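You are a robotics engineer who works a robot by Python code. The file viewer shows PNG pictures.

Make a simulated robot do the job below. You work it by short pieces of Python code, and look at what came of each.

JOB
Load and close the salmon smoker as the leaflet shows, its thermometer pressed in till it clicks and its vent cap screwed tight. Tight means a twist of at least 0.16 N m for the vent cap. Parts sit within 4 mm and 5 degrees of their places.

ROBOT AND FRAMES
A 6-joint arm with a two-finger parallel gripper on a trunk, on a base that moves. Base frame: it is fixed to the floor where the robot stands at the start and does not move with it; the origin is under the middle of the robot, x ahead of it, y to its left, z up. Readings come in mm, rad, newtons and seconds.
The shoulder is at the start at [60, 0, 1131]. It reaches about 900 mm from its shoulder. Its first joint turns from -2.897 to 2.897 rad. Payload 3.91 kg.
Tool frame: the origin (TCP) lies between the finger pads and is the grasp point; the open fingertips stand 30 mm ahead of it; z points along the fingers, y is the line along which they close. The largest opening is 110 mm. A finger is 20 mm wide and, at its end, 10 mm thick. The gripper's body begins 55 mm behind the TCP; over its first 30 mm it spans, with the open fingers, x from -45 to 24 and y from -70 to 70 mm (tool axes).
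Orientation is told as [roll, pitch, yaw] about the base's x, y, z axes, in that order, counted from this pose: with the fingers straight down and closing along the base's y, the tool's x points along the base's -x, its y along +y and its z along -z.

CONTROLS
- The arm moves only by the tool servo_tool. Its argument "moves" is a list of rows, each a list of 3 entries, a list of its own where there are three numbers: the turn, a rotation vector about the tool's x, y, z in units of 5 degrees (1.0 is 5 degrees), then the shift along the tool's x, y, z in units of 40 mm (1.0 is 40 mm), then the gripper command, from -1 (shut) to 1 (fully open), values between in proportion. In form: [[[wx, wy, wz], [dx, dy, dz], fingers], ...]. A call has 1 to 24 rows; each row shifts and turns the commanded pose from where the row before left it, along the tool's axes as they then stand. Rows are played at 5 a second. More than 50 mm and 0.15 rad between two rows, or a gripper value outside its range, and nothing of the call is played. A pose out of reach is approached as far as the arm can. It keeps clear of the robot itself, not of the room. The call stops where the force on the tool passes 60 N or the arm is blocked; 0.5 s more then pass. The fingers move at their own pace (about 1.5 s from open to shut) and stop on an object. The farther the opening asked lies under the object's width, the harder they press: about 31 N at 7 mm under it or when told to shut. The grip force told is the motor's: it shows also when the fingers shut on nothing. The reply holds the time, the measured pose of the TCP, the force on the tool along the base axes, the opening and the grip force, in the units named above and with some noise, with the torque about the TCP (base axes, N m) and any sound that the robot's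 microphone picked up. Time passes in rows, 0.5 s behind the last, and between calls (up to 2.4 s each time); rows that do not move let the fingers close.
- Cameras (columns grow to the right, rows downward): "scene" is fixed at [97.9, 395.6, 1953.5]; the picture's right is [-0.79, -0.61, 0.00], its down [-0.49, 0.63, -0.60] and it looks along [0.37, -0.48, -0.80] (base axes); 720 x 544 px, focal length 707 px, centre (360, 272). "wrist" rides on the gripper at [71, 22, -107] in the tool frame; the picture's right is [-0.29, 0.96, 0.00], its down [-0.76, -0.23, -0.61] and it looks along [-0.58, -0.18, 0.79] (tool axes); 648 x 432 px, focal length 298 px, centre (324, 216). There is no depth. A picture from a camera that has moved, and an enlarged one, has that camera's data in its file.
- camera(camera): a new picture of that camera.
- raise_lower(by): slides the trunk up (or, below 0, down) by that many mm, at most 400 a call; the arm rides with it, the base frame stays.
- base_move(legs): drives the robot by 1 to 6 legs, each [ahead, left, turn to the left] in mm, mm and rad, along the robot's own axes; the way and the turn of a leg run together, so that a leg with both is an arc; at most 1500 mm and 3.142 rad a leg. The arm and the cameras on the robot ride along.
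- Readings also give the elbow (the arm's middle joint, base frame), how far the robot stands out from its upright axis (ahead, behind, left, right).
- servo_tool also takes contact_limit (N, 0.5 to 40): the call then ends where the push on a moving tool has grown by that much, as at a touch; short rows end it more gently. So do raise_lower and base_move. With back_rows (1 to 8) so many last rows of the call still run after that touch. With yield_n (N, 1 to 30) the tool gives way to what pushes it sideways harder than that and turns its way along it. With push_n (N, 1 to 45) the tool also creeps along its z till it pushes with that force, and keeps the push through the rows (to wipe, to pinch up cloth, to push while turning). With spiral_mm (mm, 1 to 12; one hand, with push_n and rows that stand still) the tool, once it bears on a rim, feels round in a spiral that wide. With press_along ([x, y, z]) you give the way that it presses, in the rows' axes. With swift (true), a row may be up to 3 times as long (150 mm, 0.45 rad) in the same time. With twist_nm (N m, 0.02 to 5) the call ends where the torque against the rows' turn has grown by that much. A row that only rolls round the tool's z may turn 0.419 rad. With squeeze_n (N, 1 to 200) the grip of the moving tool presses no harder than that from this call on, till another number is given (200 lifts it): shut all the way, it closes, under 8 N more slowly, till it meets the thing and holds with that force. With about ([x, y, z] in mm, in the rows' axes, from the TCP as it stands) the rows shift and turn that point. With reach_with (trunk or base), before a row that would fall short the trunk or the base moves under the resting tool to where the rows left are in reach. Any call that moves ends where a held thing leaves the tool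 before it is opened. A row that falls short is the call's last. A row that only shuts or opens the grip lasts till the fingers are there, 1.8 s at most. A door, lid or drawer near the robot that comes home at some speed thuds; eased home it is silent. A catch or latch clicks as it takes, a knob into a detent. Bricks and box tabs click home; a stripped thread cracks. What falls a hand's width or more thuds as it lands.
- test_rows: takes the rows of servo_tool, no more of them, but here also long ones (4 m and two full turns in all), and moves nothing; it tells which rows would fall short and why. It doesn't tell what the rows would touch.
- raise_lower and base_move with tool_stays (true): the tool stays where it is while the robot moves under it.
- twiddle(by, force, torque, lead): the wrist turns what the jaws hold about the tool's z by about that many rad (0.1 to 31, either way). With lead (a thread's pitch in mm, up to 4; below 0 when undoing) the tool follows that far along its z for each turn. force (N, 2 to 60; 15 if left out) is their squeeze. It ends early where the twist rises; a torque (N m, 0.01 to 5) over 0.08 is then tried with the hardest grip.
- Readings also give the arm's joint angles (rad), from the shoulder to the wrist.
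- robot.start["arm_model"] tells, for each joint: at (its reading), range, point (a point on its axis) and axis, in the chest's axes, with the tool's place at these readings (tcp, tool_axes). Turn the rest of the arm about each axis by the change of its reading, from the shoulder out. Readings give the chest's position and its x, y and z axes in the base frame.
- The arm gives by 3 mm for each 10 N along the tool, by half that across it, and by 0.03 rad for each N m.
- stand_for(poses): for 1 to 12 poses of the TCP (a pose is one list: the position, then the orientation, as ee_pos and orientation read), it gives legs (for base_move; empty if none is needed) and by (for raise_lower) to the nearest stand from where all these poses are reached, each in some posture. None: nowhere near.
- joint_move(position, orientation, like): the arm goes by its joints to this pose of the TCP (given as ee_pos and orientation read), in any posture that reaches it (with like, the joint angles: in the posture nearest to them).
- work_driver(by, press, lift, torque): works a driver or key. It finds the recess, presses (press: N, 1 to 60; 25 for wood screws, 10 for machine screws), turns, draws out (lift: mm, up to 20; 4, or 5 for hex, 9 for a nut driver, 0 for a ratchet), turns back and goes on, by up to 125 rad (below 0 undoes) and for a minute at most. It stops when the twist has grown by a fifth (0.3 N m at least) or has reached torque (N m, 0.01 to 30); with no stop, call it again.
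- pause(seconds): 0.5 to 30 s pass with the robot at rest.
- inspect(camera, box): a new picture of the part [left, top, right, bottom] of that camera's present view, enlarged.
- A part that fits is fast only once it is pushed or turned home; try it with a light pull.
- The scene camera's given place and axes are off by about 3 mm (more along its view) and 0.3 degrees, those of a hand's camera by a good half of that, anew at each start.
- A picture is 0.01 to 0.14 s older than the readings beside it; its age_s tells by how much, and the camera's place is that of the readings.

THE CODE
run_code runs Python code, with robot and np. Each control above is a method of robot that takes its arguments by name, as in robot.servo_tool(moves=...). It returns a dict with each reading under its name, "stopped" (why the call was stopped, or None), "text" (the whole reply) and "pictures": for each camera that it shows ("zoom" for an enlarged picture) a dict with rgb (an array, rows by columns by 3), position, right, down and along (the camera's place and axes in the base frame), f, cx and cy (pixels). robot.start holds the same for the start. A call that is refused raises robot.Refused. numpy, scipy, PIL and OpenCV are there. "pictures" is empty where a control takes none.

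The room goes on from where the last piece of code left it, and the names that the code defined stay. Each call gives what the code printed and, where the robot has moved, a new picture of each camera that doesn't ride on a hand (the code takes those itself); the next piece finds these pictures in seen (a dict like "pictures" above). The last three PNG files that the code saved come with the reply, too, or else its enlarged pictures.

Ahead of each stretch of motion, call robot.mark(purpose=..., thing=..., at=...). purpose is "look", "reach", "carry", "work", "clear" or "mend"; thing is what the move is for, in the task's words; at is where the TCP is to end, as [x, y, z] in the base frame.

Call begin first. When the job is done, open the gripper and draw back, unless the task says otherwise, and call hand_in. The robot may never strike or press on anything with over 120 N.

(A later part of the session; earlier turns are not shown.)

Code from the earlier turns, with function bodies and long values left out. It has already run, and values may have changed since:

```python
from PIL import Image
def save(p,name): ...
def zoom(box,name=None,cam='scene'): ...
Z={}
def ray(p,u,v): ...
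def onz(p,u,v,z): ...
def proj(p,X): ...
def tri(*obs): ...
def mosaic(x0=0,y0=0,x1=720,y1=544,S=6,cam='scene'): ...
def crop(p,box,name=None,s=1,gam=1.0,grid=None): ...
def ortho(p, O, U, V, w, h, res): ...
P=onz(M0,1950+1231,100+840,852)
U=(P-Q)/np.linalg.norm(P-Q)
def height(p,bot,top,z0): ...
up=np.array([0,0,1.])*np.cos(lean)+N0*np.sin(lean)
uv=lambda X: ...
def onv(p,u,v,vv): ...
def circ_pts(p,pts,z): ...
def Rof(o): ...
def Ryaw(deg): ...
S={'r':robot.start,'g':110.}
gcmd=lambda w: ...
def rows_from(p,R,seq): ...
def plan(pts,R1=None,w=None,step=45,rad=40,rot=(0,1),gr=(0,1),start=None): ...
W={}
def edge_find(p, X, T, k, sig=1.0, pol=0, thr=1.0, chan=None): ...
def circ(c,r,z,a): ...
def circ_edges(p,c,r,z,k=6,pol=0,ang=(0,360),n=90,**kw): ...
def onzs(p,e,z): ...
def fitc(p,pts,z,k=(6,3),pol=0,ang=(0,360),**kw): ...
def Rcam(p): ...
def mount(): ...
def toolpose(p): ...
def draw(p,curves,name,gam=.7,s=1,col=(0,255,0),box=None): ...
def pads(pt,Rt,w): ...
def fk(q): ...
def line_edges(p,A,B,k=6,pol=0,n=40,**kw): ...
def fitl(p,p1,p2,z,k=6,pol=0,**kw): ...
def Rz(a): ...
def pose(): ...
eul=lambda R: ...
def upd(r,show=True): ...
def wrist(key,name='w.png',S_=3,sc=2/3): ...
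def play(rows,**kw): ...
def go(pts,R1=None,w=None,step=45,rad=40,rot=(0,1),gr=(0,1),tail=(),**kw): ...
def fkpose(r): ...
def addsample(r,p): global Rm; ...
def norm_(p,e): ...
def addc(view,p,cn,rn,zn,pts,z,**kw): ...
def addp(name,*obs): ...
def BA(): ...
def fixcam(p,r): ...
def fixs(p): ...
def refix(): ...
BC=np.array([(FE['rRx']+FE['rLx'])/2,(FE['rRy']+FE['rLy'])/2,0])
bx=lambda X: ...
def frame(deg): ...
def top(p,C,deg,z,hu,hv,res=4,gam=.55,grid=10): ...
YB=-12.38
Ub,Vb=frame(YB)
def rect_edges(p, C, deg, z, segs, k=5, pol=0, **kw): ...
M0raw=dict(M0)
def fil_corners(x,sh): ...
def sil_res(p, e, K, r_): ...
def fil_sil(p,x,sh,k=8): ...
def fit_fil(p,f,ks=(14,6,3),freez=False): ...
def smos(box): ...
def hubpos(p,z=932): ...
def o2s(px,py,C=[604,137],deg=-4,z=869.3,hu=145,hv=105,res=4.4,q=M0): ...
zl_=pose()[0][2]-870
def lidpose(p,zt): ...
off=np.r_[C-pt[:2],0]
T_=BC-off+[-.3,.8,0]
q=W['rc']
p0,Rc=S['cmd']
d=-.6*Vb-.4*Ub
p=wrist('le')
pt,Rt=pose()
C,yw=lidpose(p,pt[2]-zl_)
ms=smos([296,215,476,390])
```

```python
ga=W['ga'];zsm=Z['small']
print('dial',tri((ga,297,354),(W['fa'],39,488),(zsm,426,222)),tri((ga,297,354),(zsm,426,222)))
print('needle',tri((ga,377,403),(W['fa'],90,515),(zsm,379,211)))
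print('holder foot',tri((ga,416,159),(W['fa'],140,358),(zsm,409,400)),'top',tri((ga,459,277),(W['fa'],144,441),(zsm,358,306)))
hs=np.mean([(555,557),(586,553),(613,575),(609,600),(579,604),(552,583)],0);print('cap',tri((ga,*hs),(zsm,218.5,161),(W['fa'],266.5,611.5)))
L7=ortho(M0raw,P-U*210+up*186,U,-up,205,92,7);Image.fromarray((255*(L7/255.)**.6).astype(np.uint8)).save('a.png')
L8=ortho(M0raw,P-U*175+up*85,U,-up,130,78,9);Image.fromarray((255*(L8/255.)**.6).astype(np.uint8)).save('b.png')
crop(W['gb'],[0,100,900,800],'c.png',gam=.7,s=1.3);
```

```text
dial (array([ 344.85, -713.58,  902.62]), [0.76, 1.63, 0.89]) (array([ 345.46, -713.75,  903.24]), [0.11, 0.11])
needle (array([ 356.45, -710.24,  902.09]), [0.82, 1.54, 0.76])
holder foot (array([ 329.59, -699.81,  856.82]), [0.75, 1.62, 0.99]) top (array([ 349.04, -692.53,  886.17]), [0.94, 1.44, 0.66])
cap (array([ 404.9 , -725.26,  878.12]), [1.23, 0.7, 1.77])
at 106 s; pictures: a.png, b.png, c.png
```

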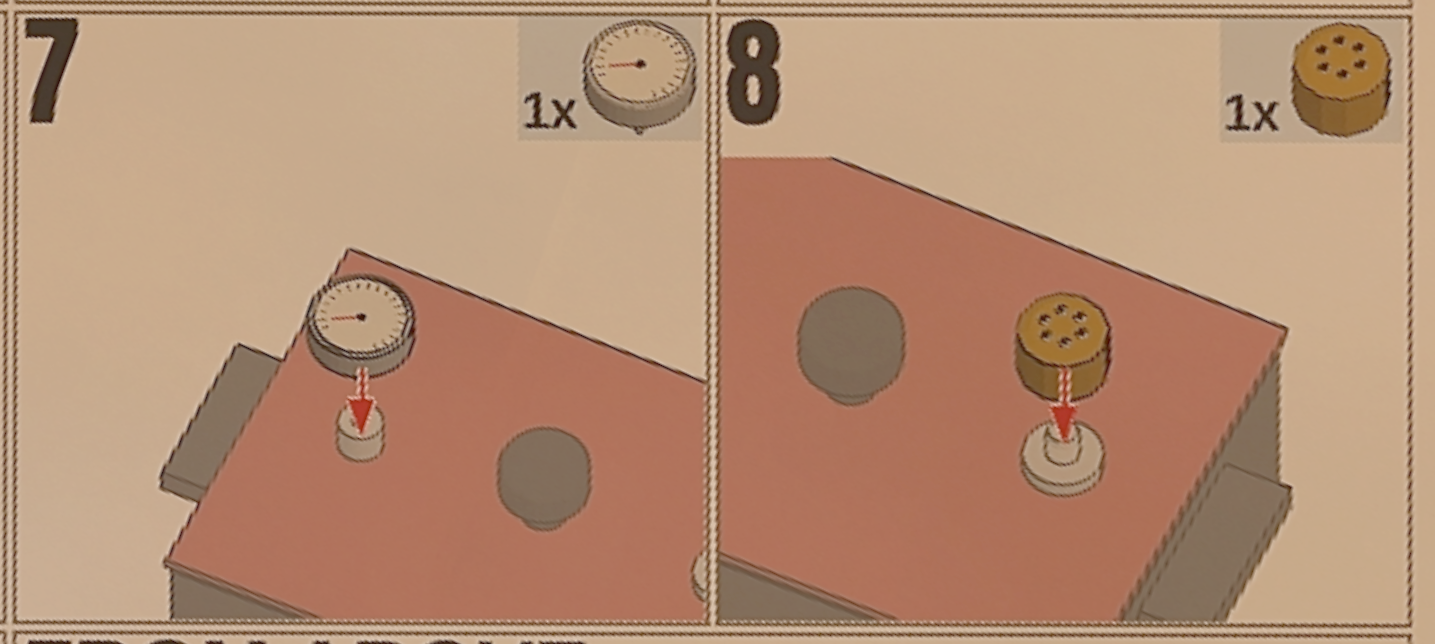

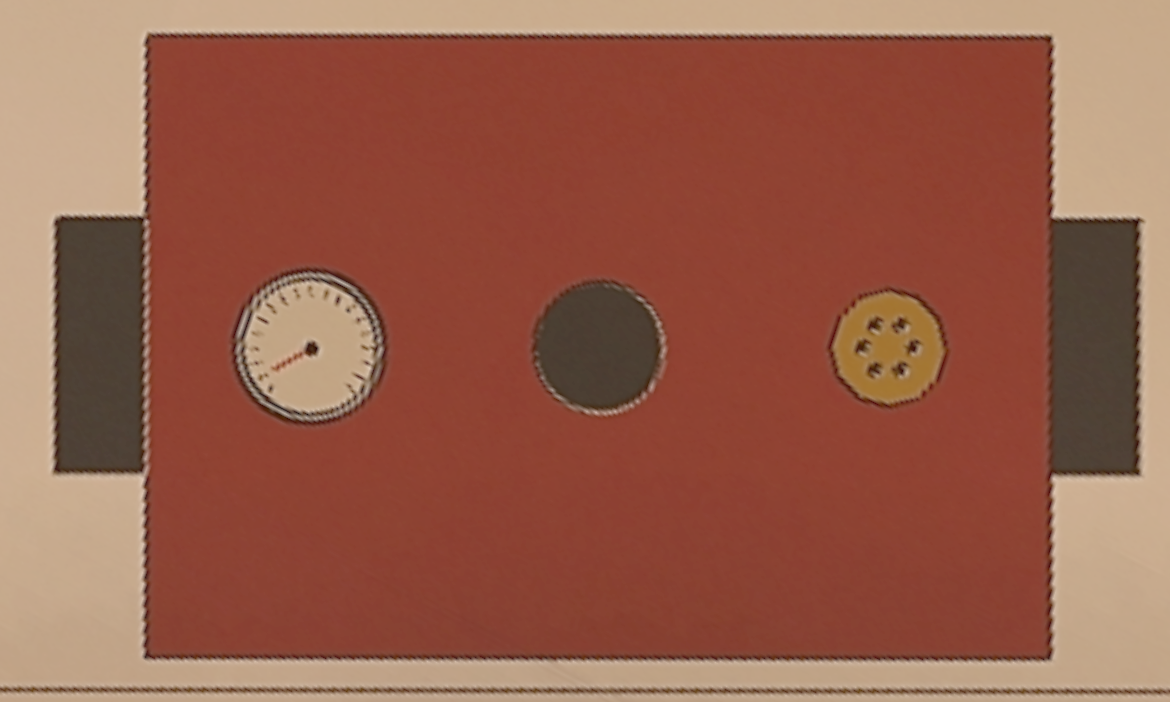

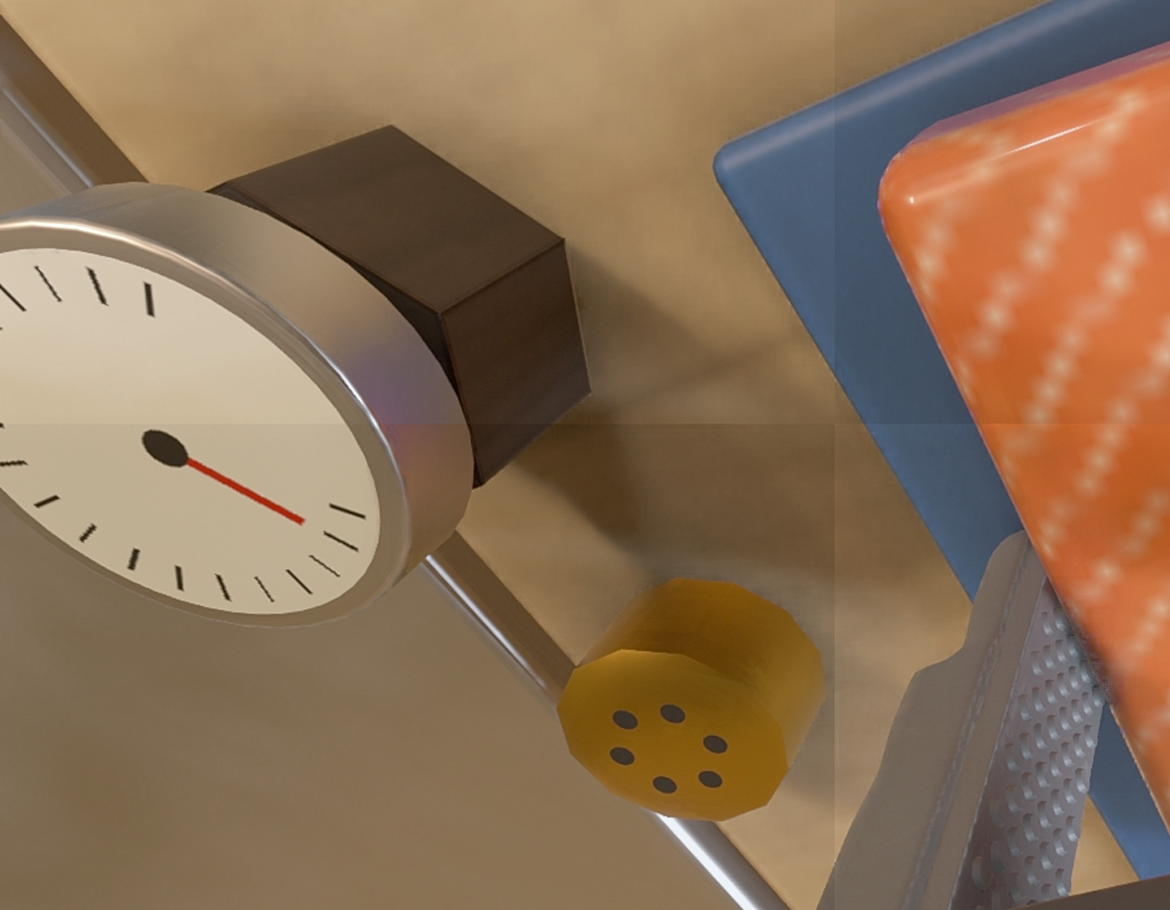

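```python
play([[[0,0,0],[0,-0.3/40,1.0/40],gcmd(25)]])
robot.mark(purpose='clear',thing='lid',at=[501,-216,1030])
play([[[0,0,0],[0,0,0],gcmd(54)]])
p=wrist('lf',None)
TH=np.array([345.3,-713.7,0]);p0=S['cmd'][0]
robot.mark(purpose='reach',thing='thermometer',at=[345.3,-713.7,920])
go([[p0[0],p0[1],1040],TH+[0,0,1005],TH+[0,0,948]],Ryaw(YB),62,step=42,rad=30,gr=(.1,.5))
p=wrist('ha',sc=1)
ms=smos([296,215,476,390]);Image.fromarray(top(ms,BC,YB,952,140,95,res=4.5,gam=.55)).save('a.png');msL=ms
```

```text
t 106.2 fk [ 501.09 -215.83  990.46] [  0.17  -0.11 -12.56] ee [501.3, -217.9, 988.8] F [-0.2, 0.0, -3.9] T [0.23, -0.09, 0.1] w 35.3 29.7 trunk 19.0 stop None []
t 107.0 fk [ 500.24 -215.62  989.4 ] [  0.16  -0.01 -12.56] ee [501.0, -217.3, 988.9] F [0.4, -0.4, -0.3] T [-0.02, 0.0, 0.0] w 54.2 0.0 trunk 19.0 stop None ['mean force: [0.17, 0.33, -1.07]']
t 111.5 fk [ 343.03 -713.41  946.99] [  0.2   -0.13 -12.48] ee [344.5, -714.7, 946.0] F [-0.4, -0.1, 0.3] T [0.0, 0.01, 0.0] w 63.0 0.1 trunk 19.0 stop None []
at 112 s; pictures: scene, w.png, a.png
```

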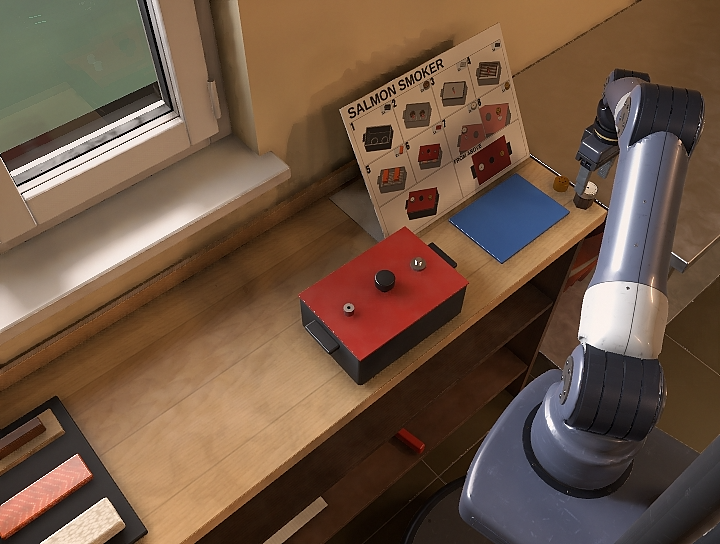

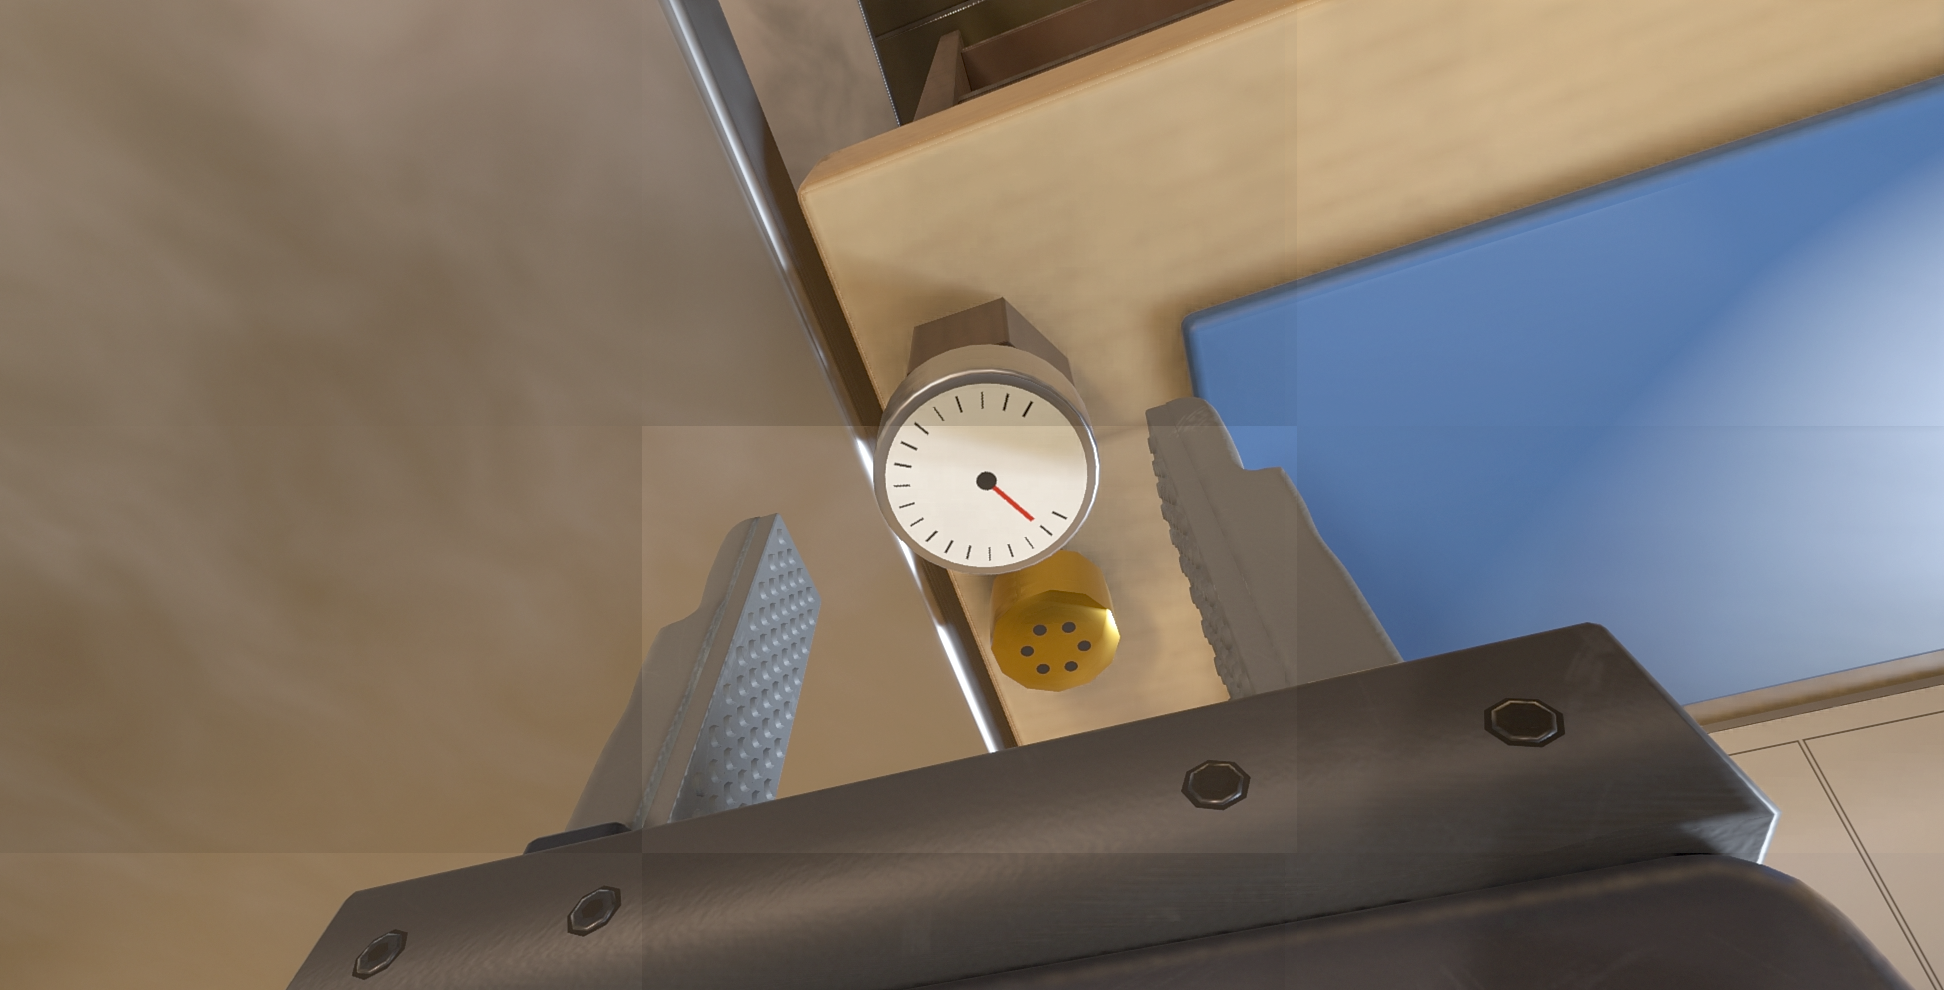

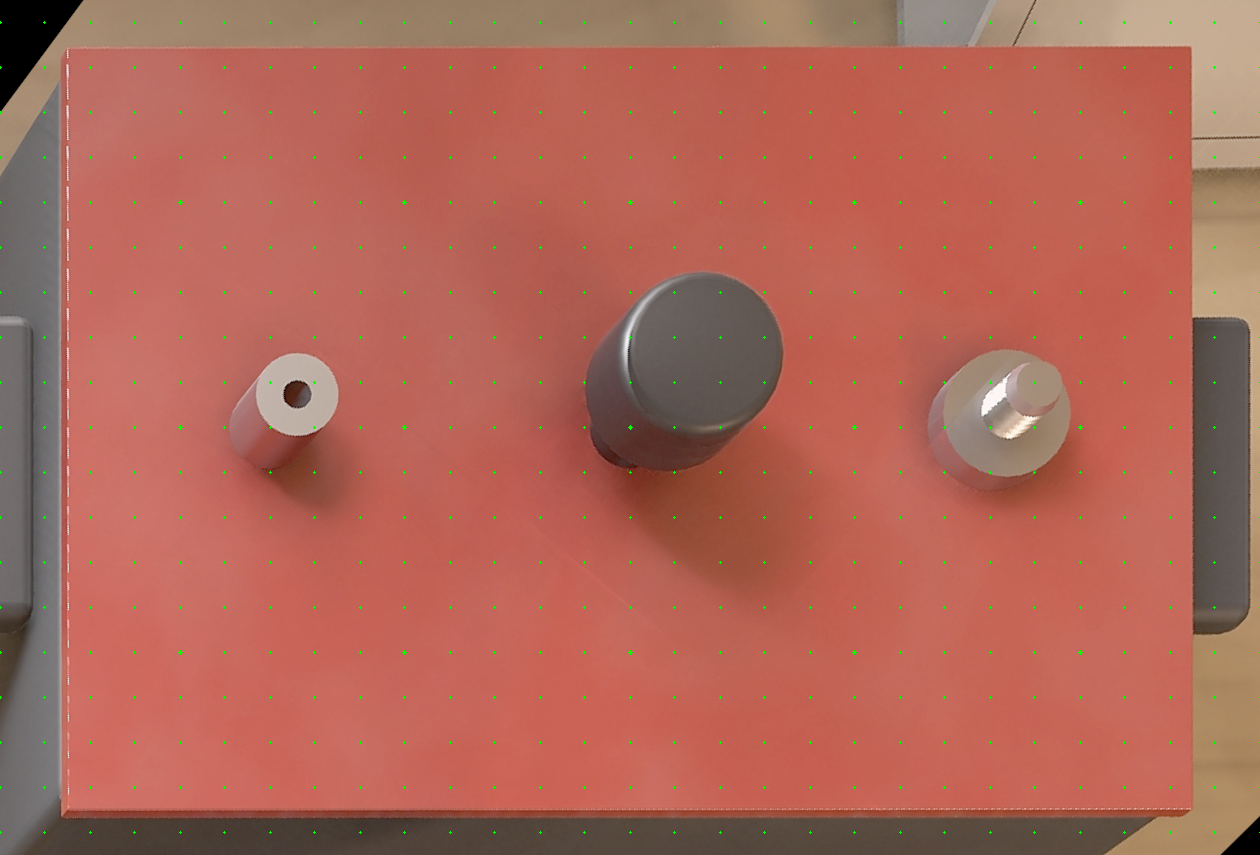

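```python
ha=p;gb=crop(W['gb'],[0,100,900,800],s=1.3)
print(tri((ha,986.5,480.5),(ga,297,354),(gb,165,448)),tri((ha,1032.5,519),(ga,377,403),(gb,304,521)))
print('holder',tri((ha,1004,297.5),(ga,416,159),(gb,390,125)),tri((ga,459,277),(gb,442,316)))
for z in (901,902,903,904):
    print(z,fitc(ha,[(886,478),(986,383),(1087,478),(987,567)],z,k=(3,2),pol=-1)[::2],fitc(ga,[(159,295),(240,225),(426,385),(345,466)],z,k=(3,2),pol=-1)[0],fitc(zsm,[(352,207),(415,170),(499,235),(440,274)],z,k=(3,2),pol=-1)[0])
A_,B_=onz(ha,986.5,480.5,902.5),onz(ha,1032.5,519,902.5);print(A_,np.degrees(np.arctan2(*(B_-A_)[1::-1])))
for z in (887,889,891): print('head bottom',z,fitc(ha,[(910,375),(985,344),(1060,370)],z,k=(3,2),ang=(125,190))[::2],fitc(gb,[(215,192),(350,262),(440,355),(472,460)],z,k=(4,2),ang=(50,125))[::2])
hs=np.mean([(1040,630),(1069,627),(1084.5,646),(1071,666.5),(1043,669),(1027,651)],0);print('cap',tri((ha,*hs),(ga,582.3,578.7),(gb,668.3,749.5)))
```

```text
(array([ 345.01, -711.05,  905.75]), [0.59, 0.85, 0.35]) (array([ 356.48, -707.37,  905.56]), [0.63, 0.87, 0.3])
holder (array([ 329.98, -697.73,  860.46]), [0.7, 0.94, 0.32]) (array([ 349.37, -692.98,  885.7 ]), [0.56, 0.56])
901 (array([ 346.79, -711.85,   19.1 ]), (90, 0.02)) [ 345.47 -715.7    19.23] [ 346.08 -716.21   18.59]
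902 (array([ 346.34, -711.63,   18.98]), (90, 0.02)) [ 345.56 -714.88   19.1 ] [ 345.84 -715.16   18.57]
903 (array([ 345.89, -711.4 ,   18.86]), (90, 0.02)) [ 345.65 -714.06   18.96] [ 345.6  -714.1    18.55]
904 (array([ 345.44, -711.18,   18.73]), (90, 0.02)) [ 345.74 -713.23   18.83] [ 345.36 -713.05   18.54]
[ 345.95 -711.38  902.5 ] 18.315742696243387
head bottom 887 (array([ 347.4 , -712.16,   21.98]), (90, 0.03)) (array([ 344.05, -717.28,   22.12]), (90, 0.03))
head bottom 889 (array([ 346.57, -711.74,   21.72]), (90, 0.03)) (array([ 344.28, -715.35,   21.76]), (90, 0.03))
head bottom 891 (array([ 345.73, -711.32,   21.46]), (90, 0.03)) (array([ 344.52, -713.41,   21.4 ]), (90, 0.03))
cap (array([ 404.63, -723.67,  880.46]), [0.59, 0.83, 0.35])
at 112 s; pictures: none, as the robot has not moved
```

```python
p0,Rc=S['cmd'];d=np.array([344.9,-710.9,922.8])-pose()[0];d[:2]*=.7
go([p0+d],step=10)
p=wrist('hb',None);pt,Rt=pose()
def dial(p,z,guess=None):
    pt=p['ee'][0];c=fitc(p,[*(guess if guess is not None else pt[:2]),18.55],z,k=(14,5,2),pol=-1)
    zz=p['position'][2]-(p['position'][2]-z)*18.55/c[0][2];c=fitc(p,onzs(p,proj(p,np.r_[c[0][:2],z])[None],zz)[0,:2].tolist()+[18.55],zz,k=(3,2),pol=-1)
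    X=np.r_[c[0][:2],zz];print('dial',X,c[0][2],c[2],'in tool',p['ee'][1].T@(X-pt));return X
X=dial(p,905.4,[344.9,-710.9]);crop(p,[600,250,1400,800],'a.png',gam=.7);
```

```text
t 112.6 fk [ 343.66 -711.96  924.13] [  0.11  -0.19 -12.44] ee [343.8, -713.0, 923.4] F [0.1, -0.2, 0.1] T [0.03, 0.03, 0.01] w 63.0 0.0 trunk 19.0 stop None []
dial [ 345.03 -711.37  906.38] 18.55024930520451 (90, 0.02) in tool [-1.15  0.84 17.76]
at 113 s; pictures: scene, a.png
```

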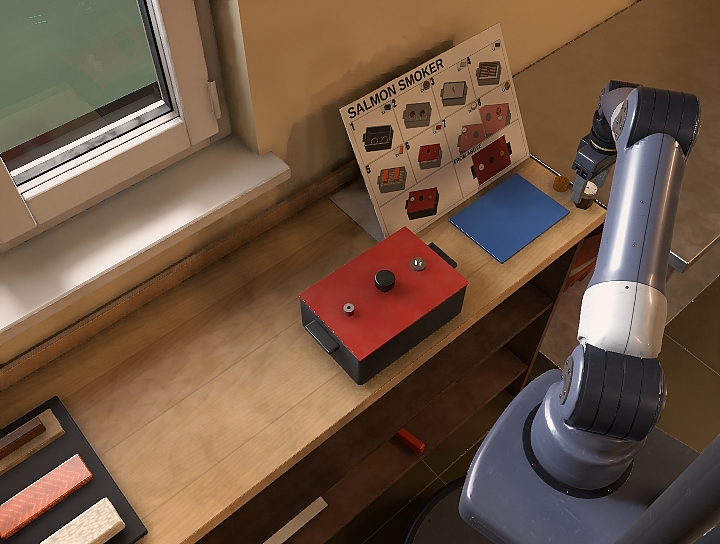

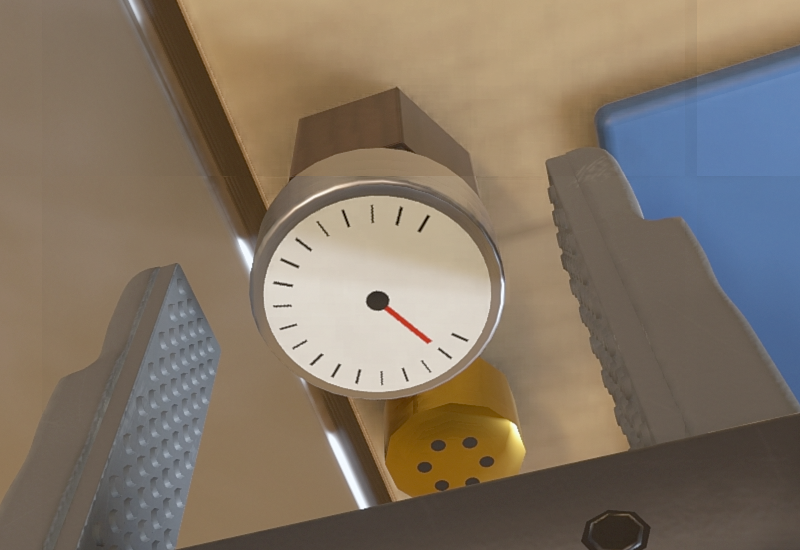

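```python
r=play([[[0,0,0],[-.6/40,.5/40,0],gcmd(52)],[[0,0,0],[0,0,0],gcmd(30)]])
p=wrist('hc',None);X=dial(p,906,[344.9,-711])
if 38<r['grip_width']<44:
    SK=BC-79.8*Ub;robot.mark(purpose='carry',thing='thermometer',at=[SK[0],SK[1],997])
    p0=S['cmd'][0];r=go([p0+[0,0,48]],step=12)
    p=wrist('hd');X=dial(p,pose()[0][2]-18)
    zt_=fixs(zoom([530,140,650,230]));crop(zt_,[180,50,560,480],'a.png',gam=.6,s=2.4)
```

```text
t 113.6 fk [ 344.02 -711.12  924.13] [  0.25  -0.09 -12.37] ee [344.0, -712.5, 923.8] F [0.0, 0.0, -0.6] T [-0.01, 0.01, 0.04] w 40.4 31.2 trunk 19.0 stop None []
dial [ 344.99 -711.29  905.94] 18.5496777224421 (90, 0.03) in tool [-0.96 -0.03 18.19]
t 115.2 fk [ 343.9  -711.04  972.38] [  0.3   -0.07 -12.47] ee [345.3, -712.3, 971.9] F [-0.4, -0.6, -0.3] T [-0.01, 0.01, 0.01] w 40.4 30.7 trunk 19.0 stop None []
dial [ 344.88 -711.19  954.17] 18.55079199474438 (90, 0.03) in tool [-0.97 -0.03 18.21]
at 115 s; pictures: scene, w.png, a.png
```

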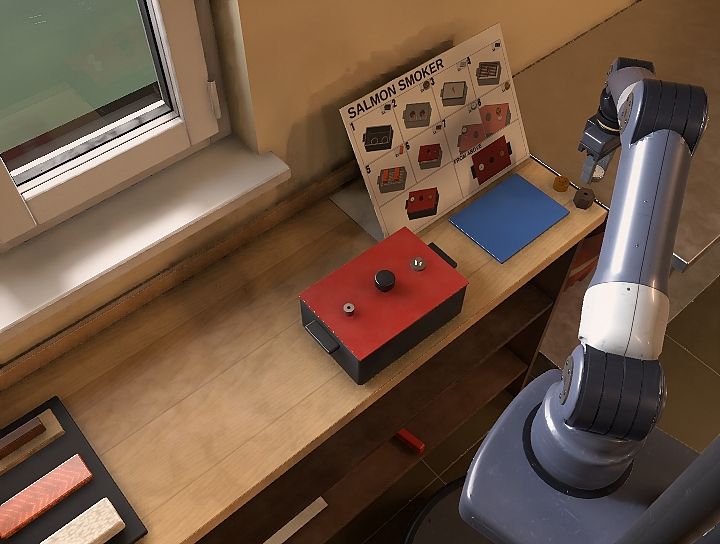

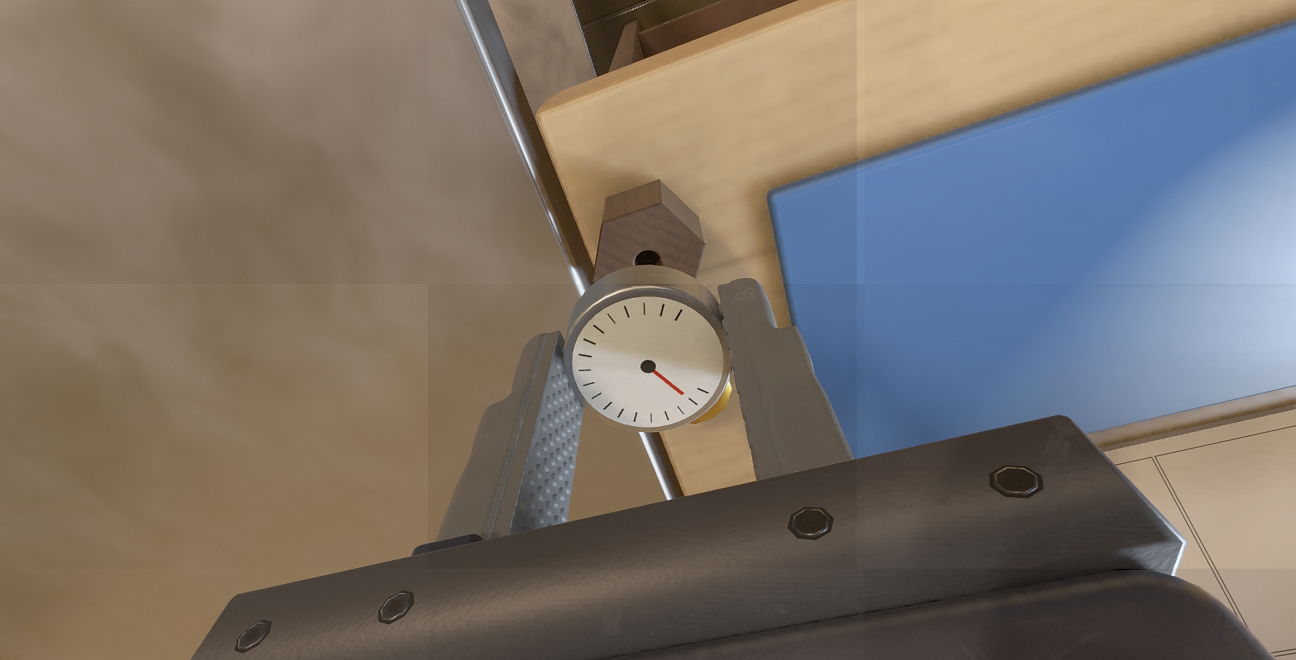

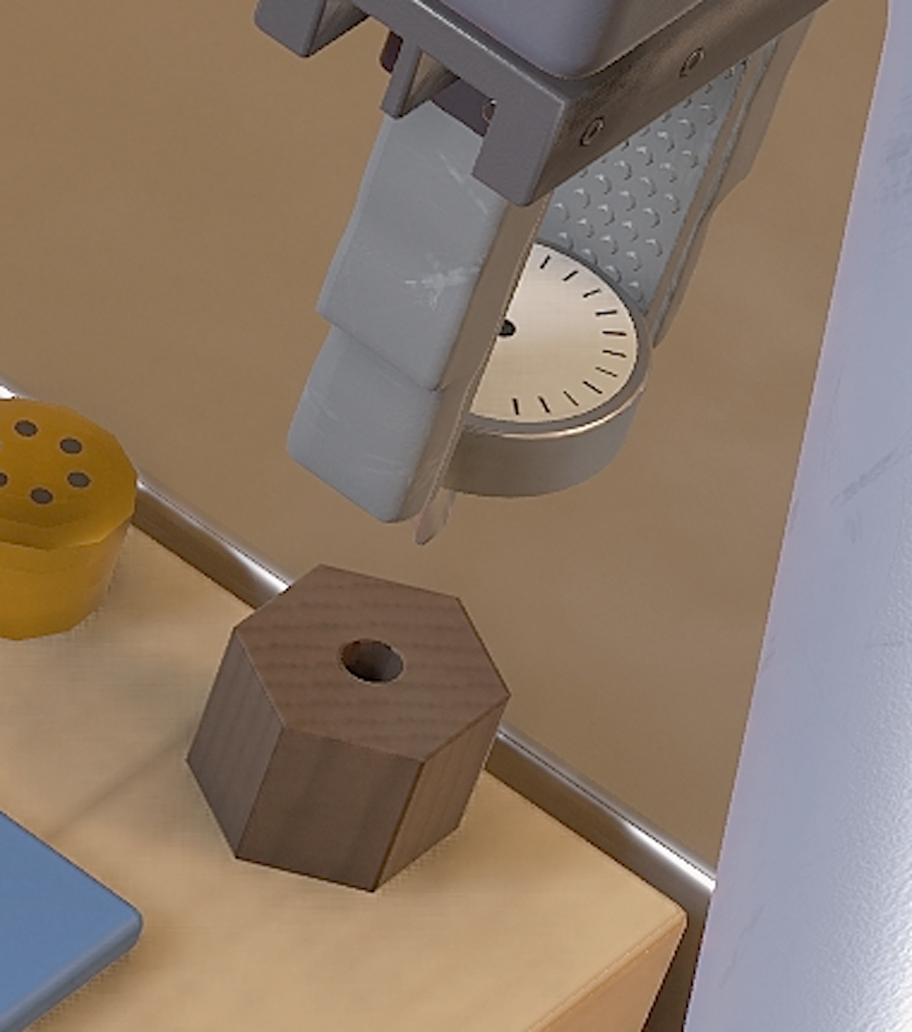

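```python
q=crop(zt_,[180,50,560,480],s=2.4);B_,T_=height(q,(504,327),(424,538),951.5);print(B_,T_);stem=B_[2]-T_[2]
pt,Rt=pose();A_=onz(p,647.7*1.5,366.3*1.5,X[2]);B_=onz(p,683*1.5,393.7*1.5,X[2]);nd=np.degrees(np.arctan2(*(B_-A_)[1::-1]));print('needle',nd,'stem',stem)
yaw_t=eul(Rt)[2]+(YB+119.4-nd);print(yaw_t)
tip_t=np.array([-.97,-.03,18.2+stem]);R1=Ryaw(yaw_t);T_=SK-(R1@tip_t)*[1,1,0]
rows,_=plan([[400,-560,1058],T_+[0,0,1062],T_+[0,0,1052]],R1,step=40,rad=60,rot=(.05,.9),start=S['cmd']);print(len(rows),robot.test_rows(moves=rows)['text'])
play(rows)
p=wrist('he',sc=1);X=dial(p,pose()[0][2]-18.2)
```

```text
[ 345.16 -714.73  951.5 ] [ 345.07 -714.75  909.77]
needle 18.690299194417527 stem 41.734541677002085
75.85713588913245
18 every row is in reach
t 120.0 fk [ 517.94 -139.28 1051.92] [ 0.18 -0.25 75.66] ee [519.2, -141.6, 1051.7] F [0.0, -0.3, -0.8] T [0.01, 0.01, 0.03] w 40.4 30.8 trunk 19.0 stop None []
dial [ 518.11 -138.36 1033.86] 18.55020998373154 (80, 0.03) in tool [-0.85  0.01 18.06]
at 120 s; pictures: scene, w.png
```

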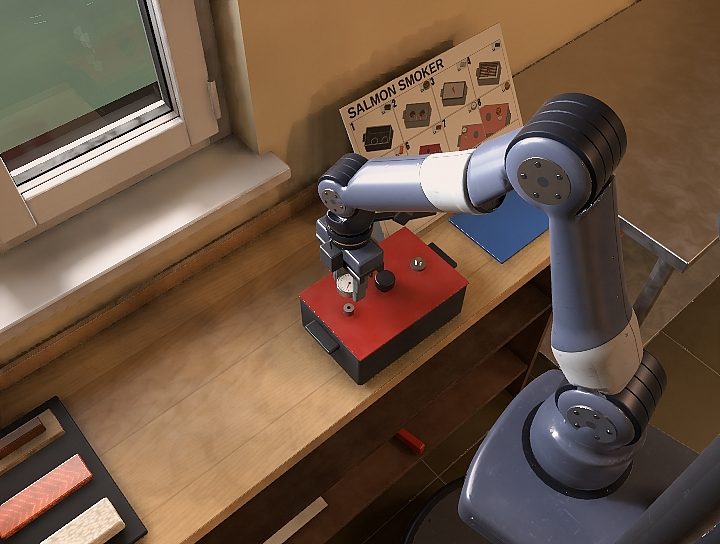

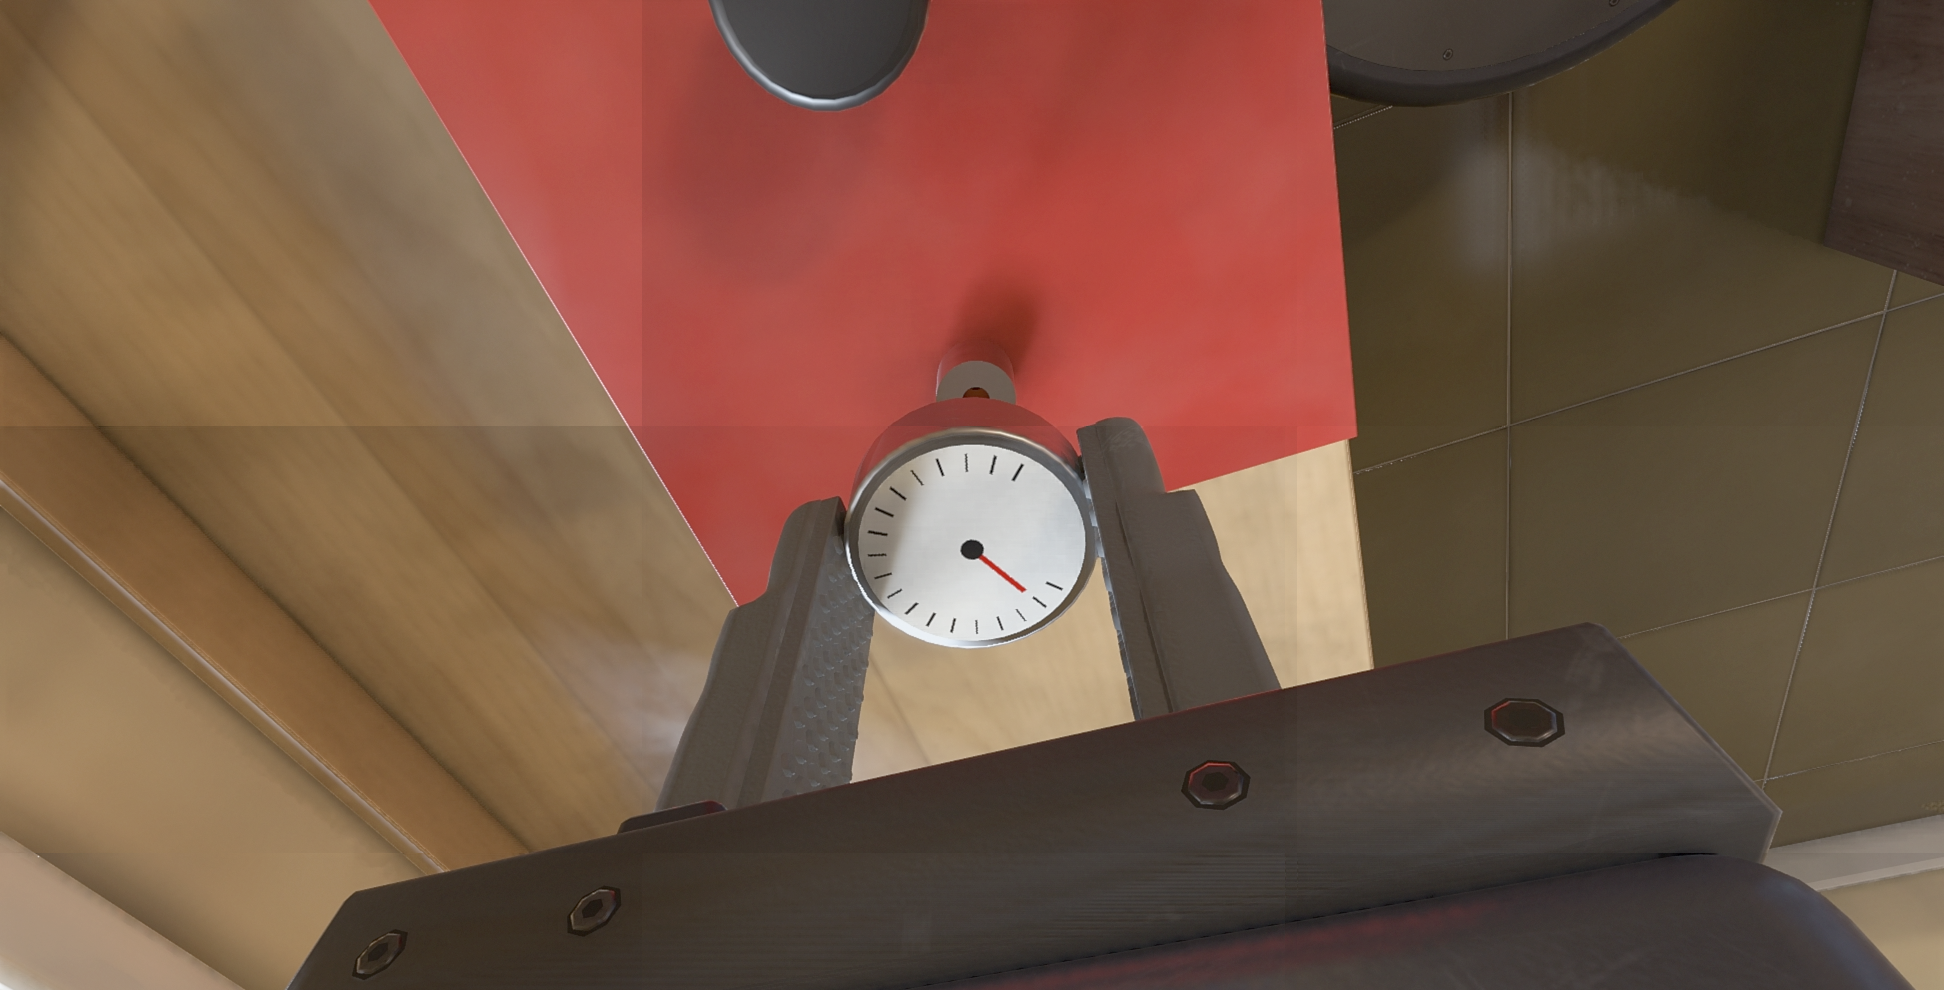

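```python
def lid_edges(p,segs,z=952,k=12):
    import io,contextlib
    for it in range(2):
        with contextlib.redirect_stdout(io.StringIO()): o=rect_edges(p,BC,YB,z,segs,k=k,chan=(1,-1,0))
        wd=o[0][0]-o[1][0]
        if it==0: z=p['position'][2]-(p['position'][2]-z)*169.2/wd
    return z,o
def stem_off(p):
    z,o=lid_edges(p,[('v',84.6,-110,-30),('v',-84.6,-118,-40),('u',-124.8,-82,-62)])
    pt,Rt=p['ee'];tip=bx(pt+Rt@tip_t);sk=np.array([o[2][0]+45.0,(o[0][0]+o[1][0])/2,z+14])
    print('lid z',round(z,2),np.array(o).ravel(),'socket',sk,'tip',tip,'need',sk-tip);return sk-tip,z
d,z=stem_off(p)
c=fitc(p,[(937,393),(950,371),(977,361),(1005,374),(1015,395)],z+14,k=(3,2),ang=(-170,-25));print(c[::2],bx(np.r_[c[0][:2],z+14]))
zs=fixs(zoom([290,250,410,340]));pt,Rt=pose();aa=np.linspace(0,6.29,50);D_=pt+Rt@np.array([-.9,0,18.1])
draw(zs,[circ(D_,18.55,D_[2],aa),circ(SK,9,966,aa),[D_,pt+Rt@tip_t]],'a.png',s=3,box=[200,100,520,430]);
```

```text
lid z 952.44 [  82.74    0.28  -86.47    0.01 -126.43    0.07] socket [-81.43  -1.87 966.44] tip [-80.24  -0.84 991.99] need [ -1.19  -1.02 -25.55]
(array([ 517.77, -136.34,    8.96]), (89, 0.07)) [-81.84  -1.52 966.44]
at 120 s; pictures: a.png
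```

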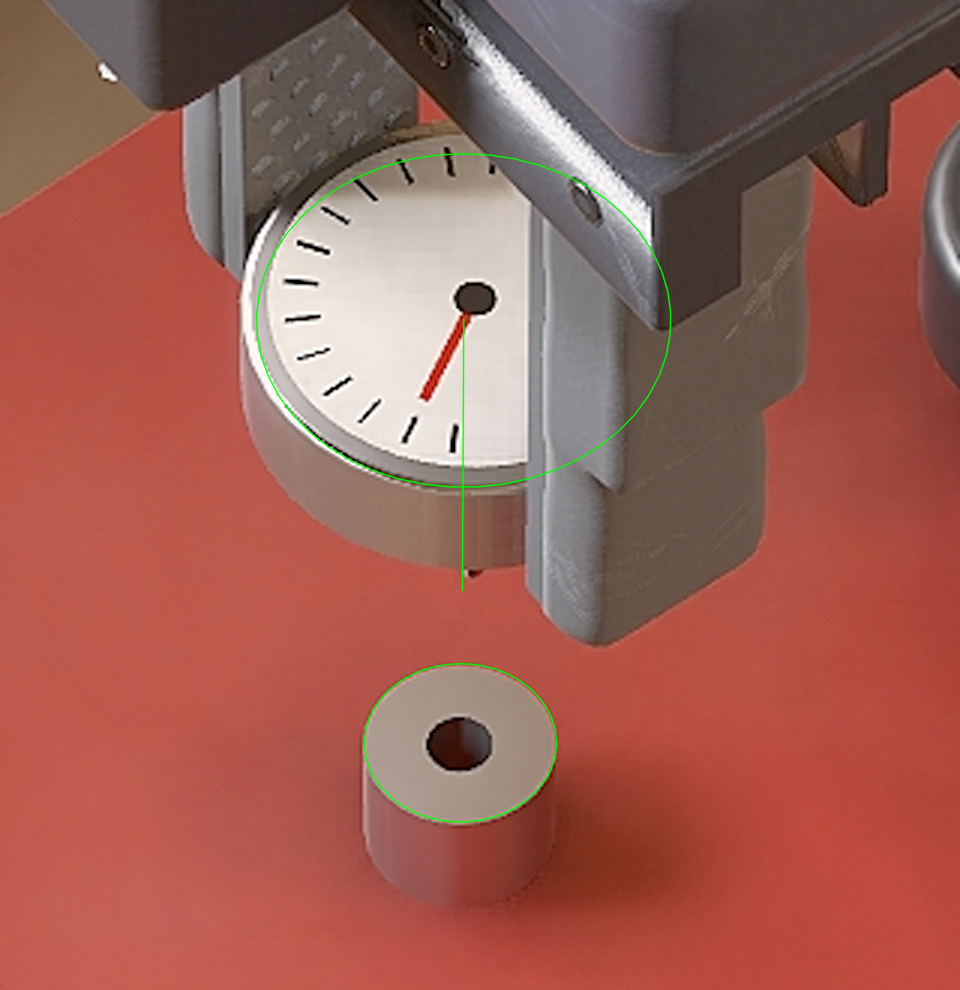

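```python
p0,Rc=S['cmd'];go([p0-1.1*Ub-.5*Vb+[0,0,-22.5]],step=9)
p=wrist('hf');d,z=stem_off(p)
zs=fixs(zoom([290,250,410,340]));pt,Rt=pose();zz=966-d[2]+stem
c=fitc(zs,[SK[0],SK[1],18.55],zz,k=(8,3),pol=-1,ang=(-20,140));print(c[::2],bx(np.r_[c[0][:2],zz])-bx(np.r_[fitc(msL,[*SK[:2],3.05],966,k=(4,2))[0][:2],0]))
draw(zs,[circ(SK,18.55,zz,aa),circ(SK,9,966,aa),[SK+[0,0,966],SK+[0,0,zz]]],'a.png',s=3,box=[200,100,520,430]);
```

```text
t 121.2 fk [ 517.1  -138.18 1028.67] [ 0.18 -0.23 75.58] ee [517.5, -139.4, 1027.6] F [0.4, 0.4, -1.2] T [0.02, -0.01, 0.01] w 40.4 31.6 trunk 19.0 stop None []
lid z 952.27 [  82.76    0.24  -86.45   -0.11 -126.38   -0.11] socket [-81.38  -1.85 966.27] tip [-81.12  -1.9  968.74] need [-0.26  0.05 -2.47]
(array([ 518.19, -139.69,   18.58]), (90, 0.04)) [   1.32   -0.28 1010.21]
at 121 s; pictures: scene, w.png, a.png
```

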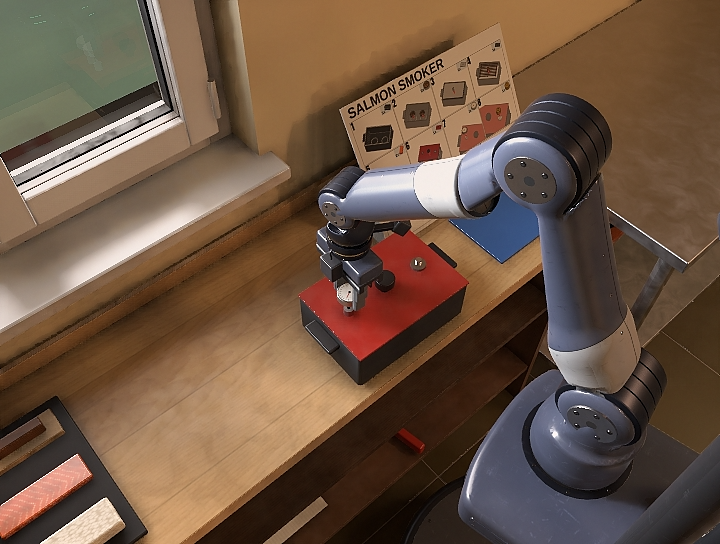

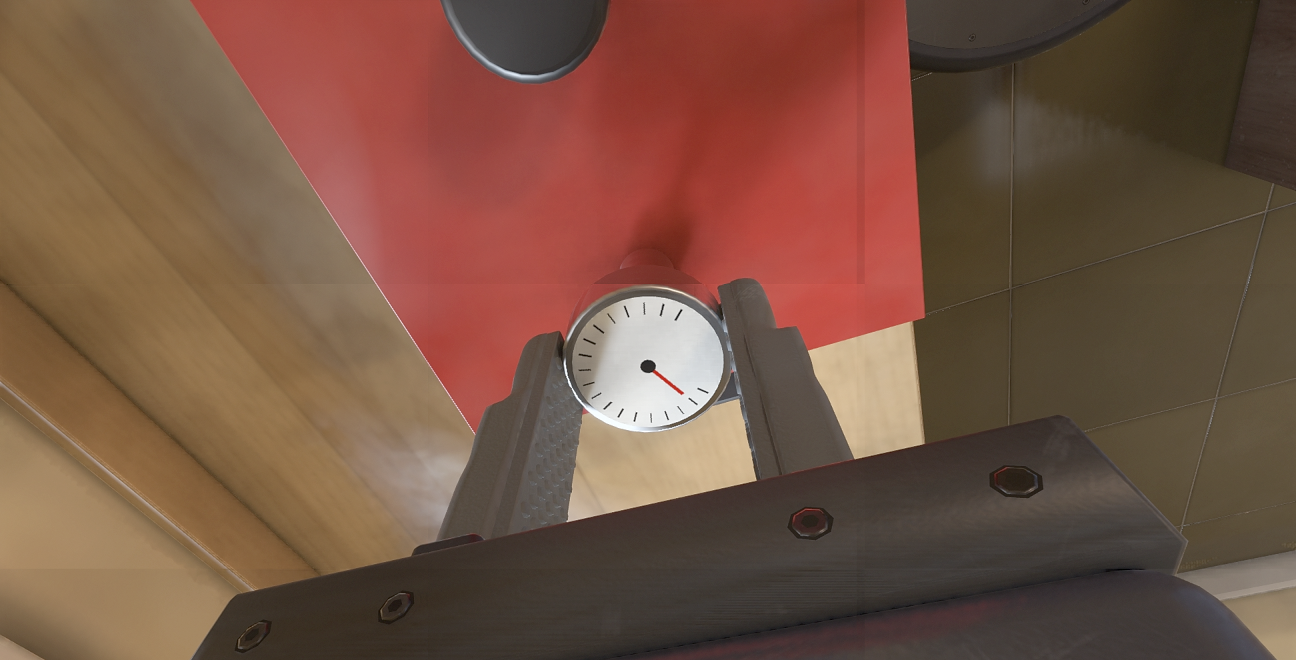

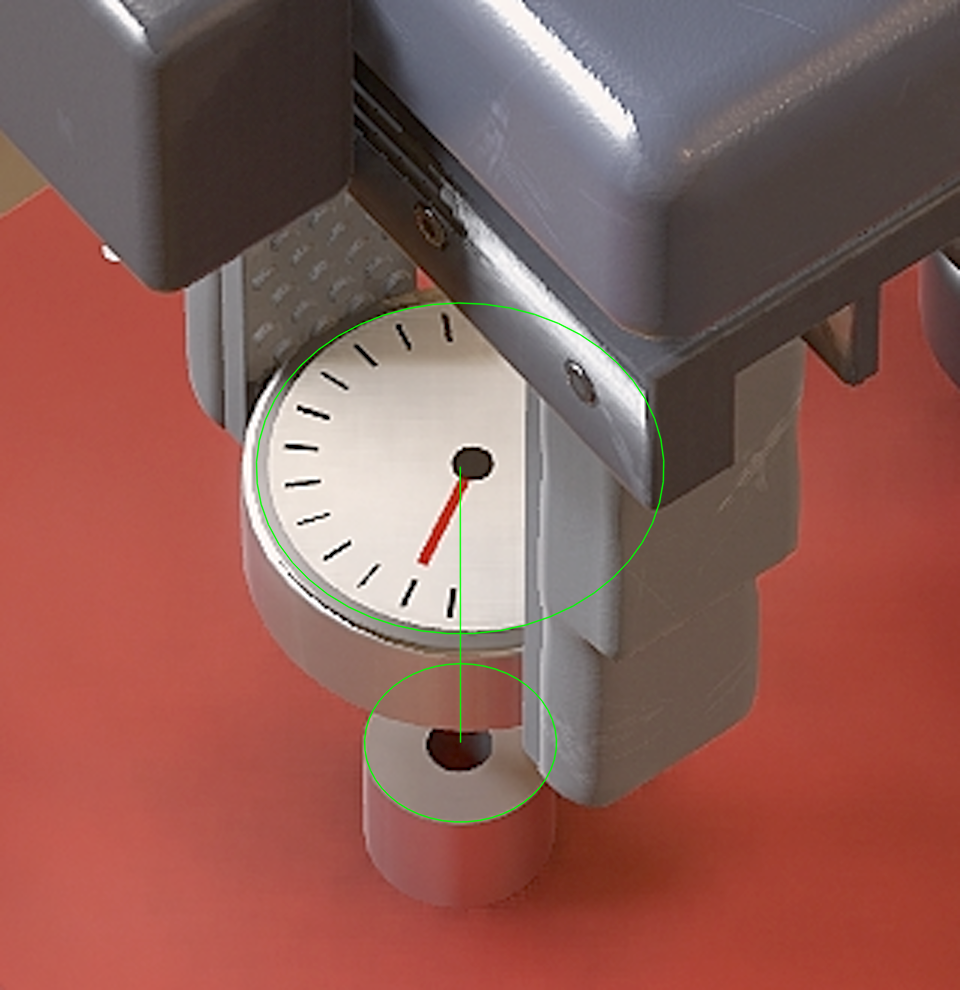

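```python
p0,Rc=S['cmd'];d=-.6*Ub+.1*Vb
r=go([p0+d+[0,0,-2],p0+d+[0,0,-34]],step=3.5,rad=1,contact_limit=6)
p=wrist('hg');d,z=stem_off(p);X=dial(p,pose()[0][2]-18.2);print('dial above lid',X[2]-z)
```

```text
t 123.5 fk [ 517.5  -137.34 1010.  ] [ 0.12 -0.24 75.68] ee [519.3, -139.7, 1009.3] F [-0.1, 0.7, -3.5] T [-0.02, 0.03, 0.02] w 40.4 31.1 trunk 19.0 stop stopped in row 9: the force on the tool changed by as much as was asked; the commanded pose now lies on the row's line, as far along as the tool got ["stopped in row 9: the force on the tool changed by as much as was asked; the commanded pose now lies on the row's line, as far along as the tool got"]
lid z 952.94 [  82.85    0.5   -86.29    0.07 -125.99   -0.01] socket [-80.99  -1.72 966.94] tip [-82.03  -1.63 950.07] need [ 1.04 -0.09 16.87]
dial [ 517.62 -136.55  992.12] 18.54984818351295 (81, 0.03) in tool [-0.72  0.04 17.88]
dial above lid 39.184022750296094
at 123 s; pictures: scene, w.png
```

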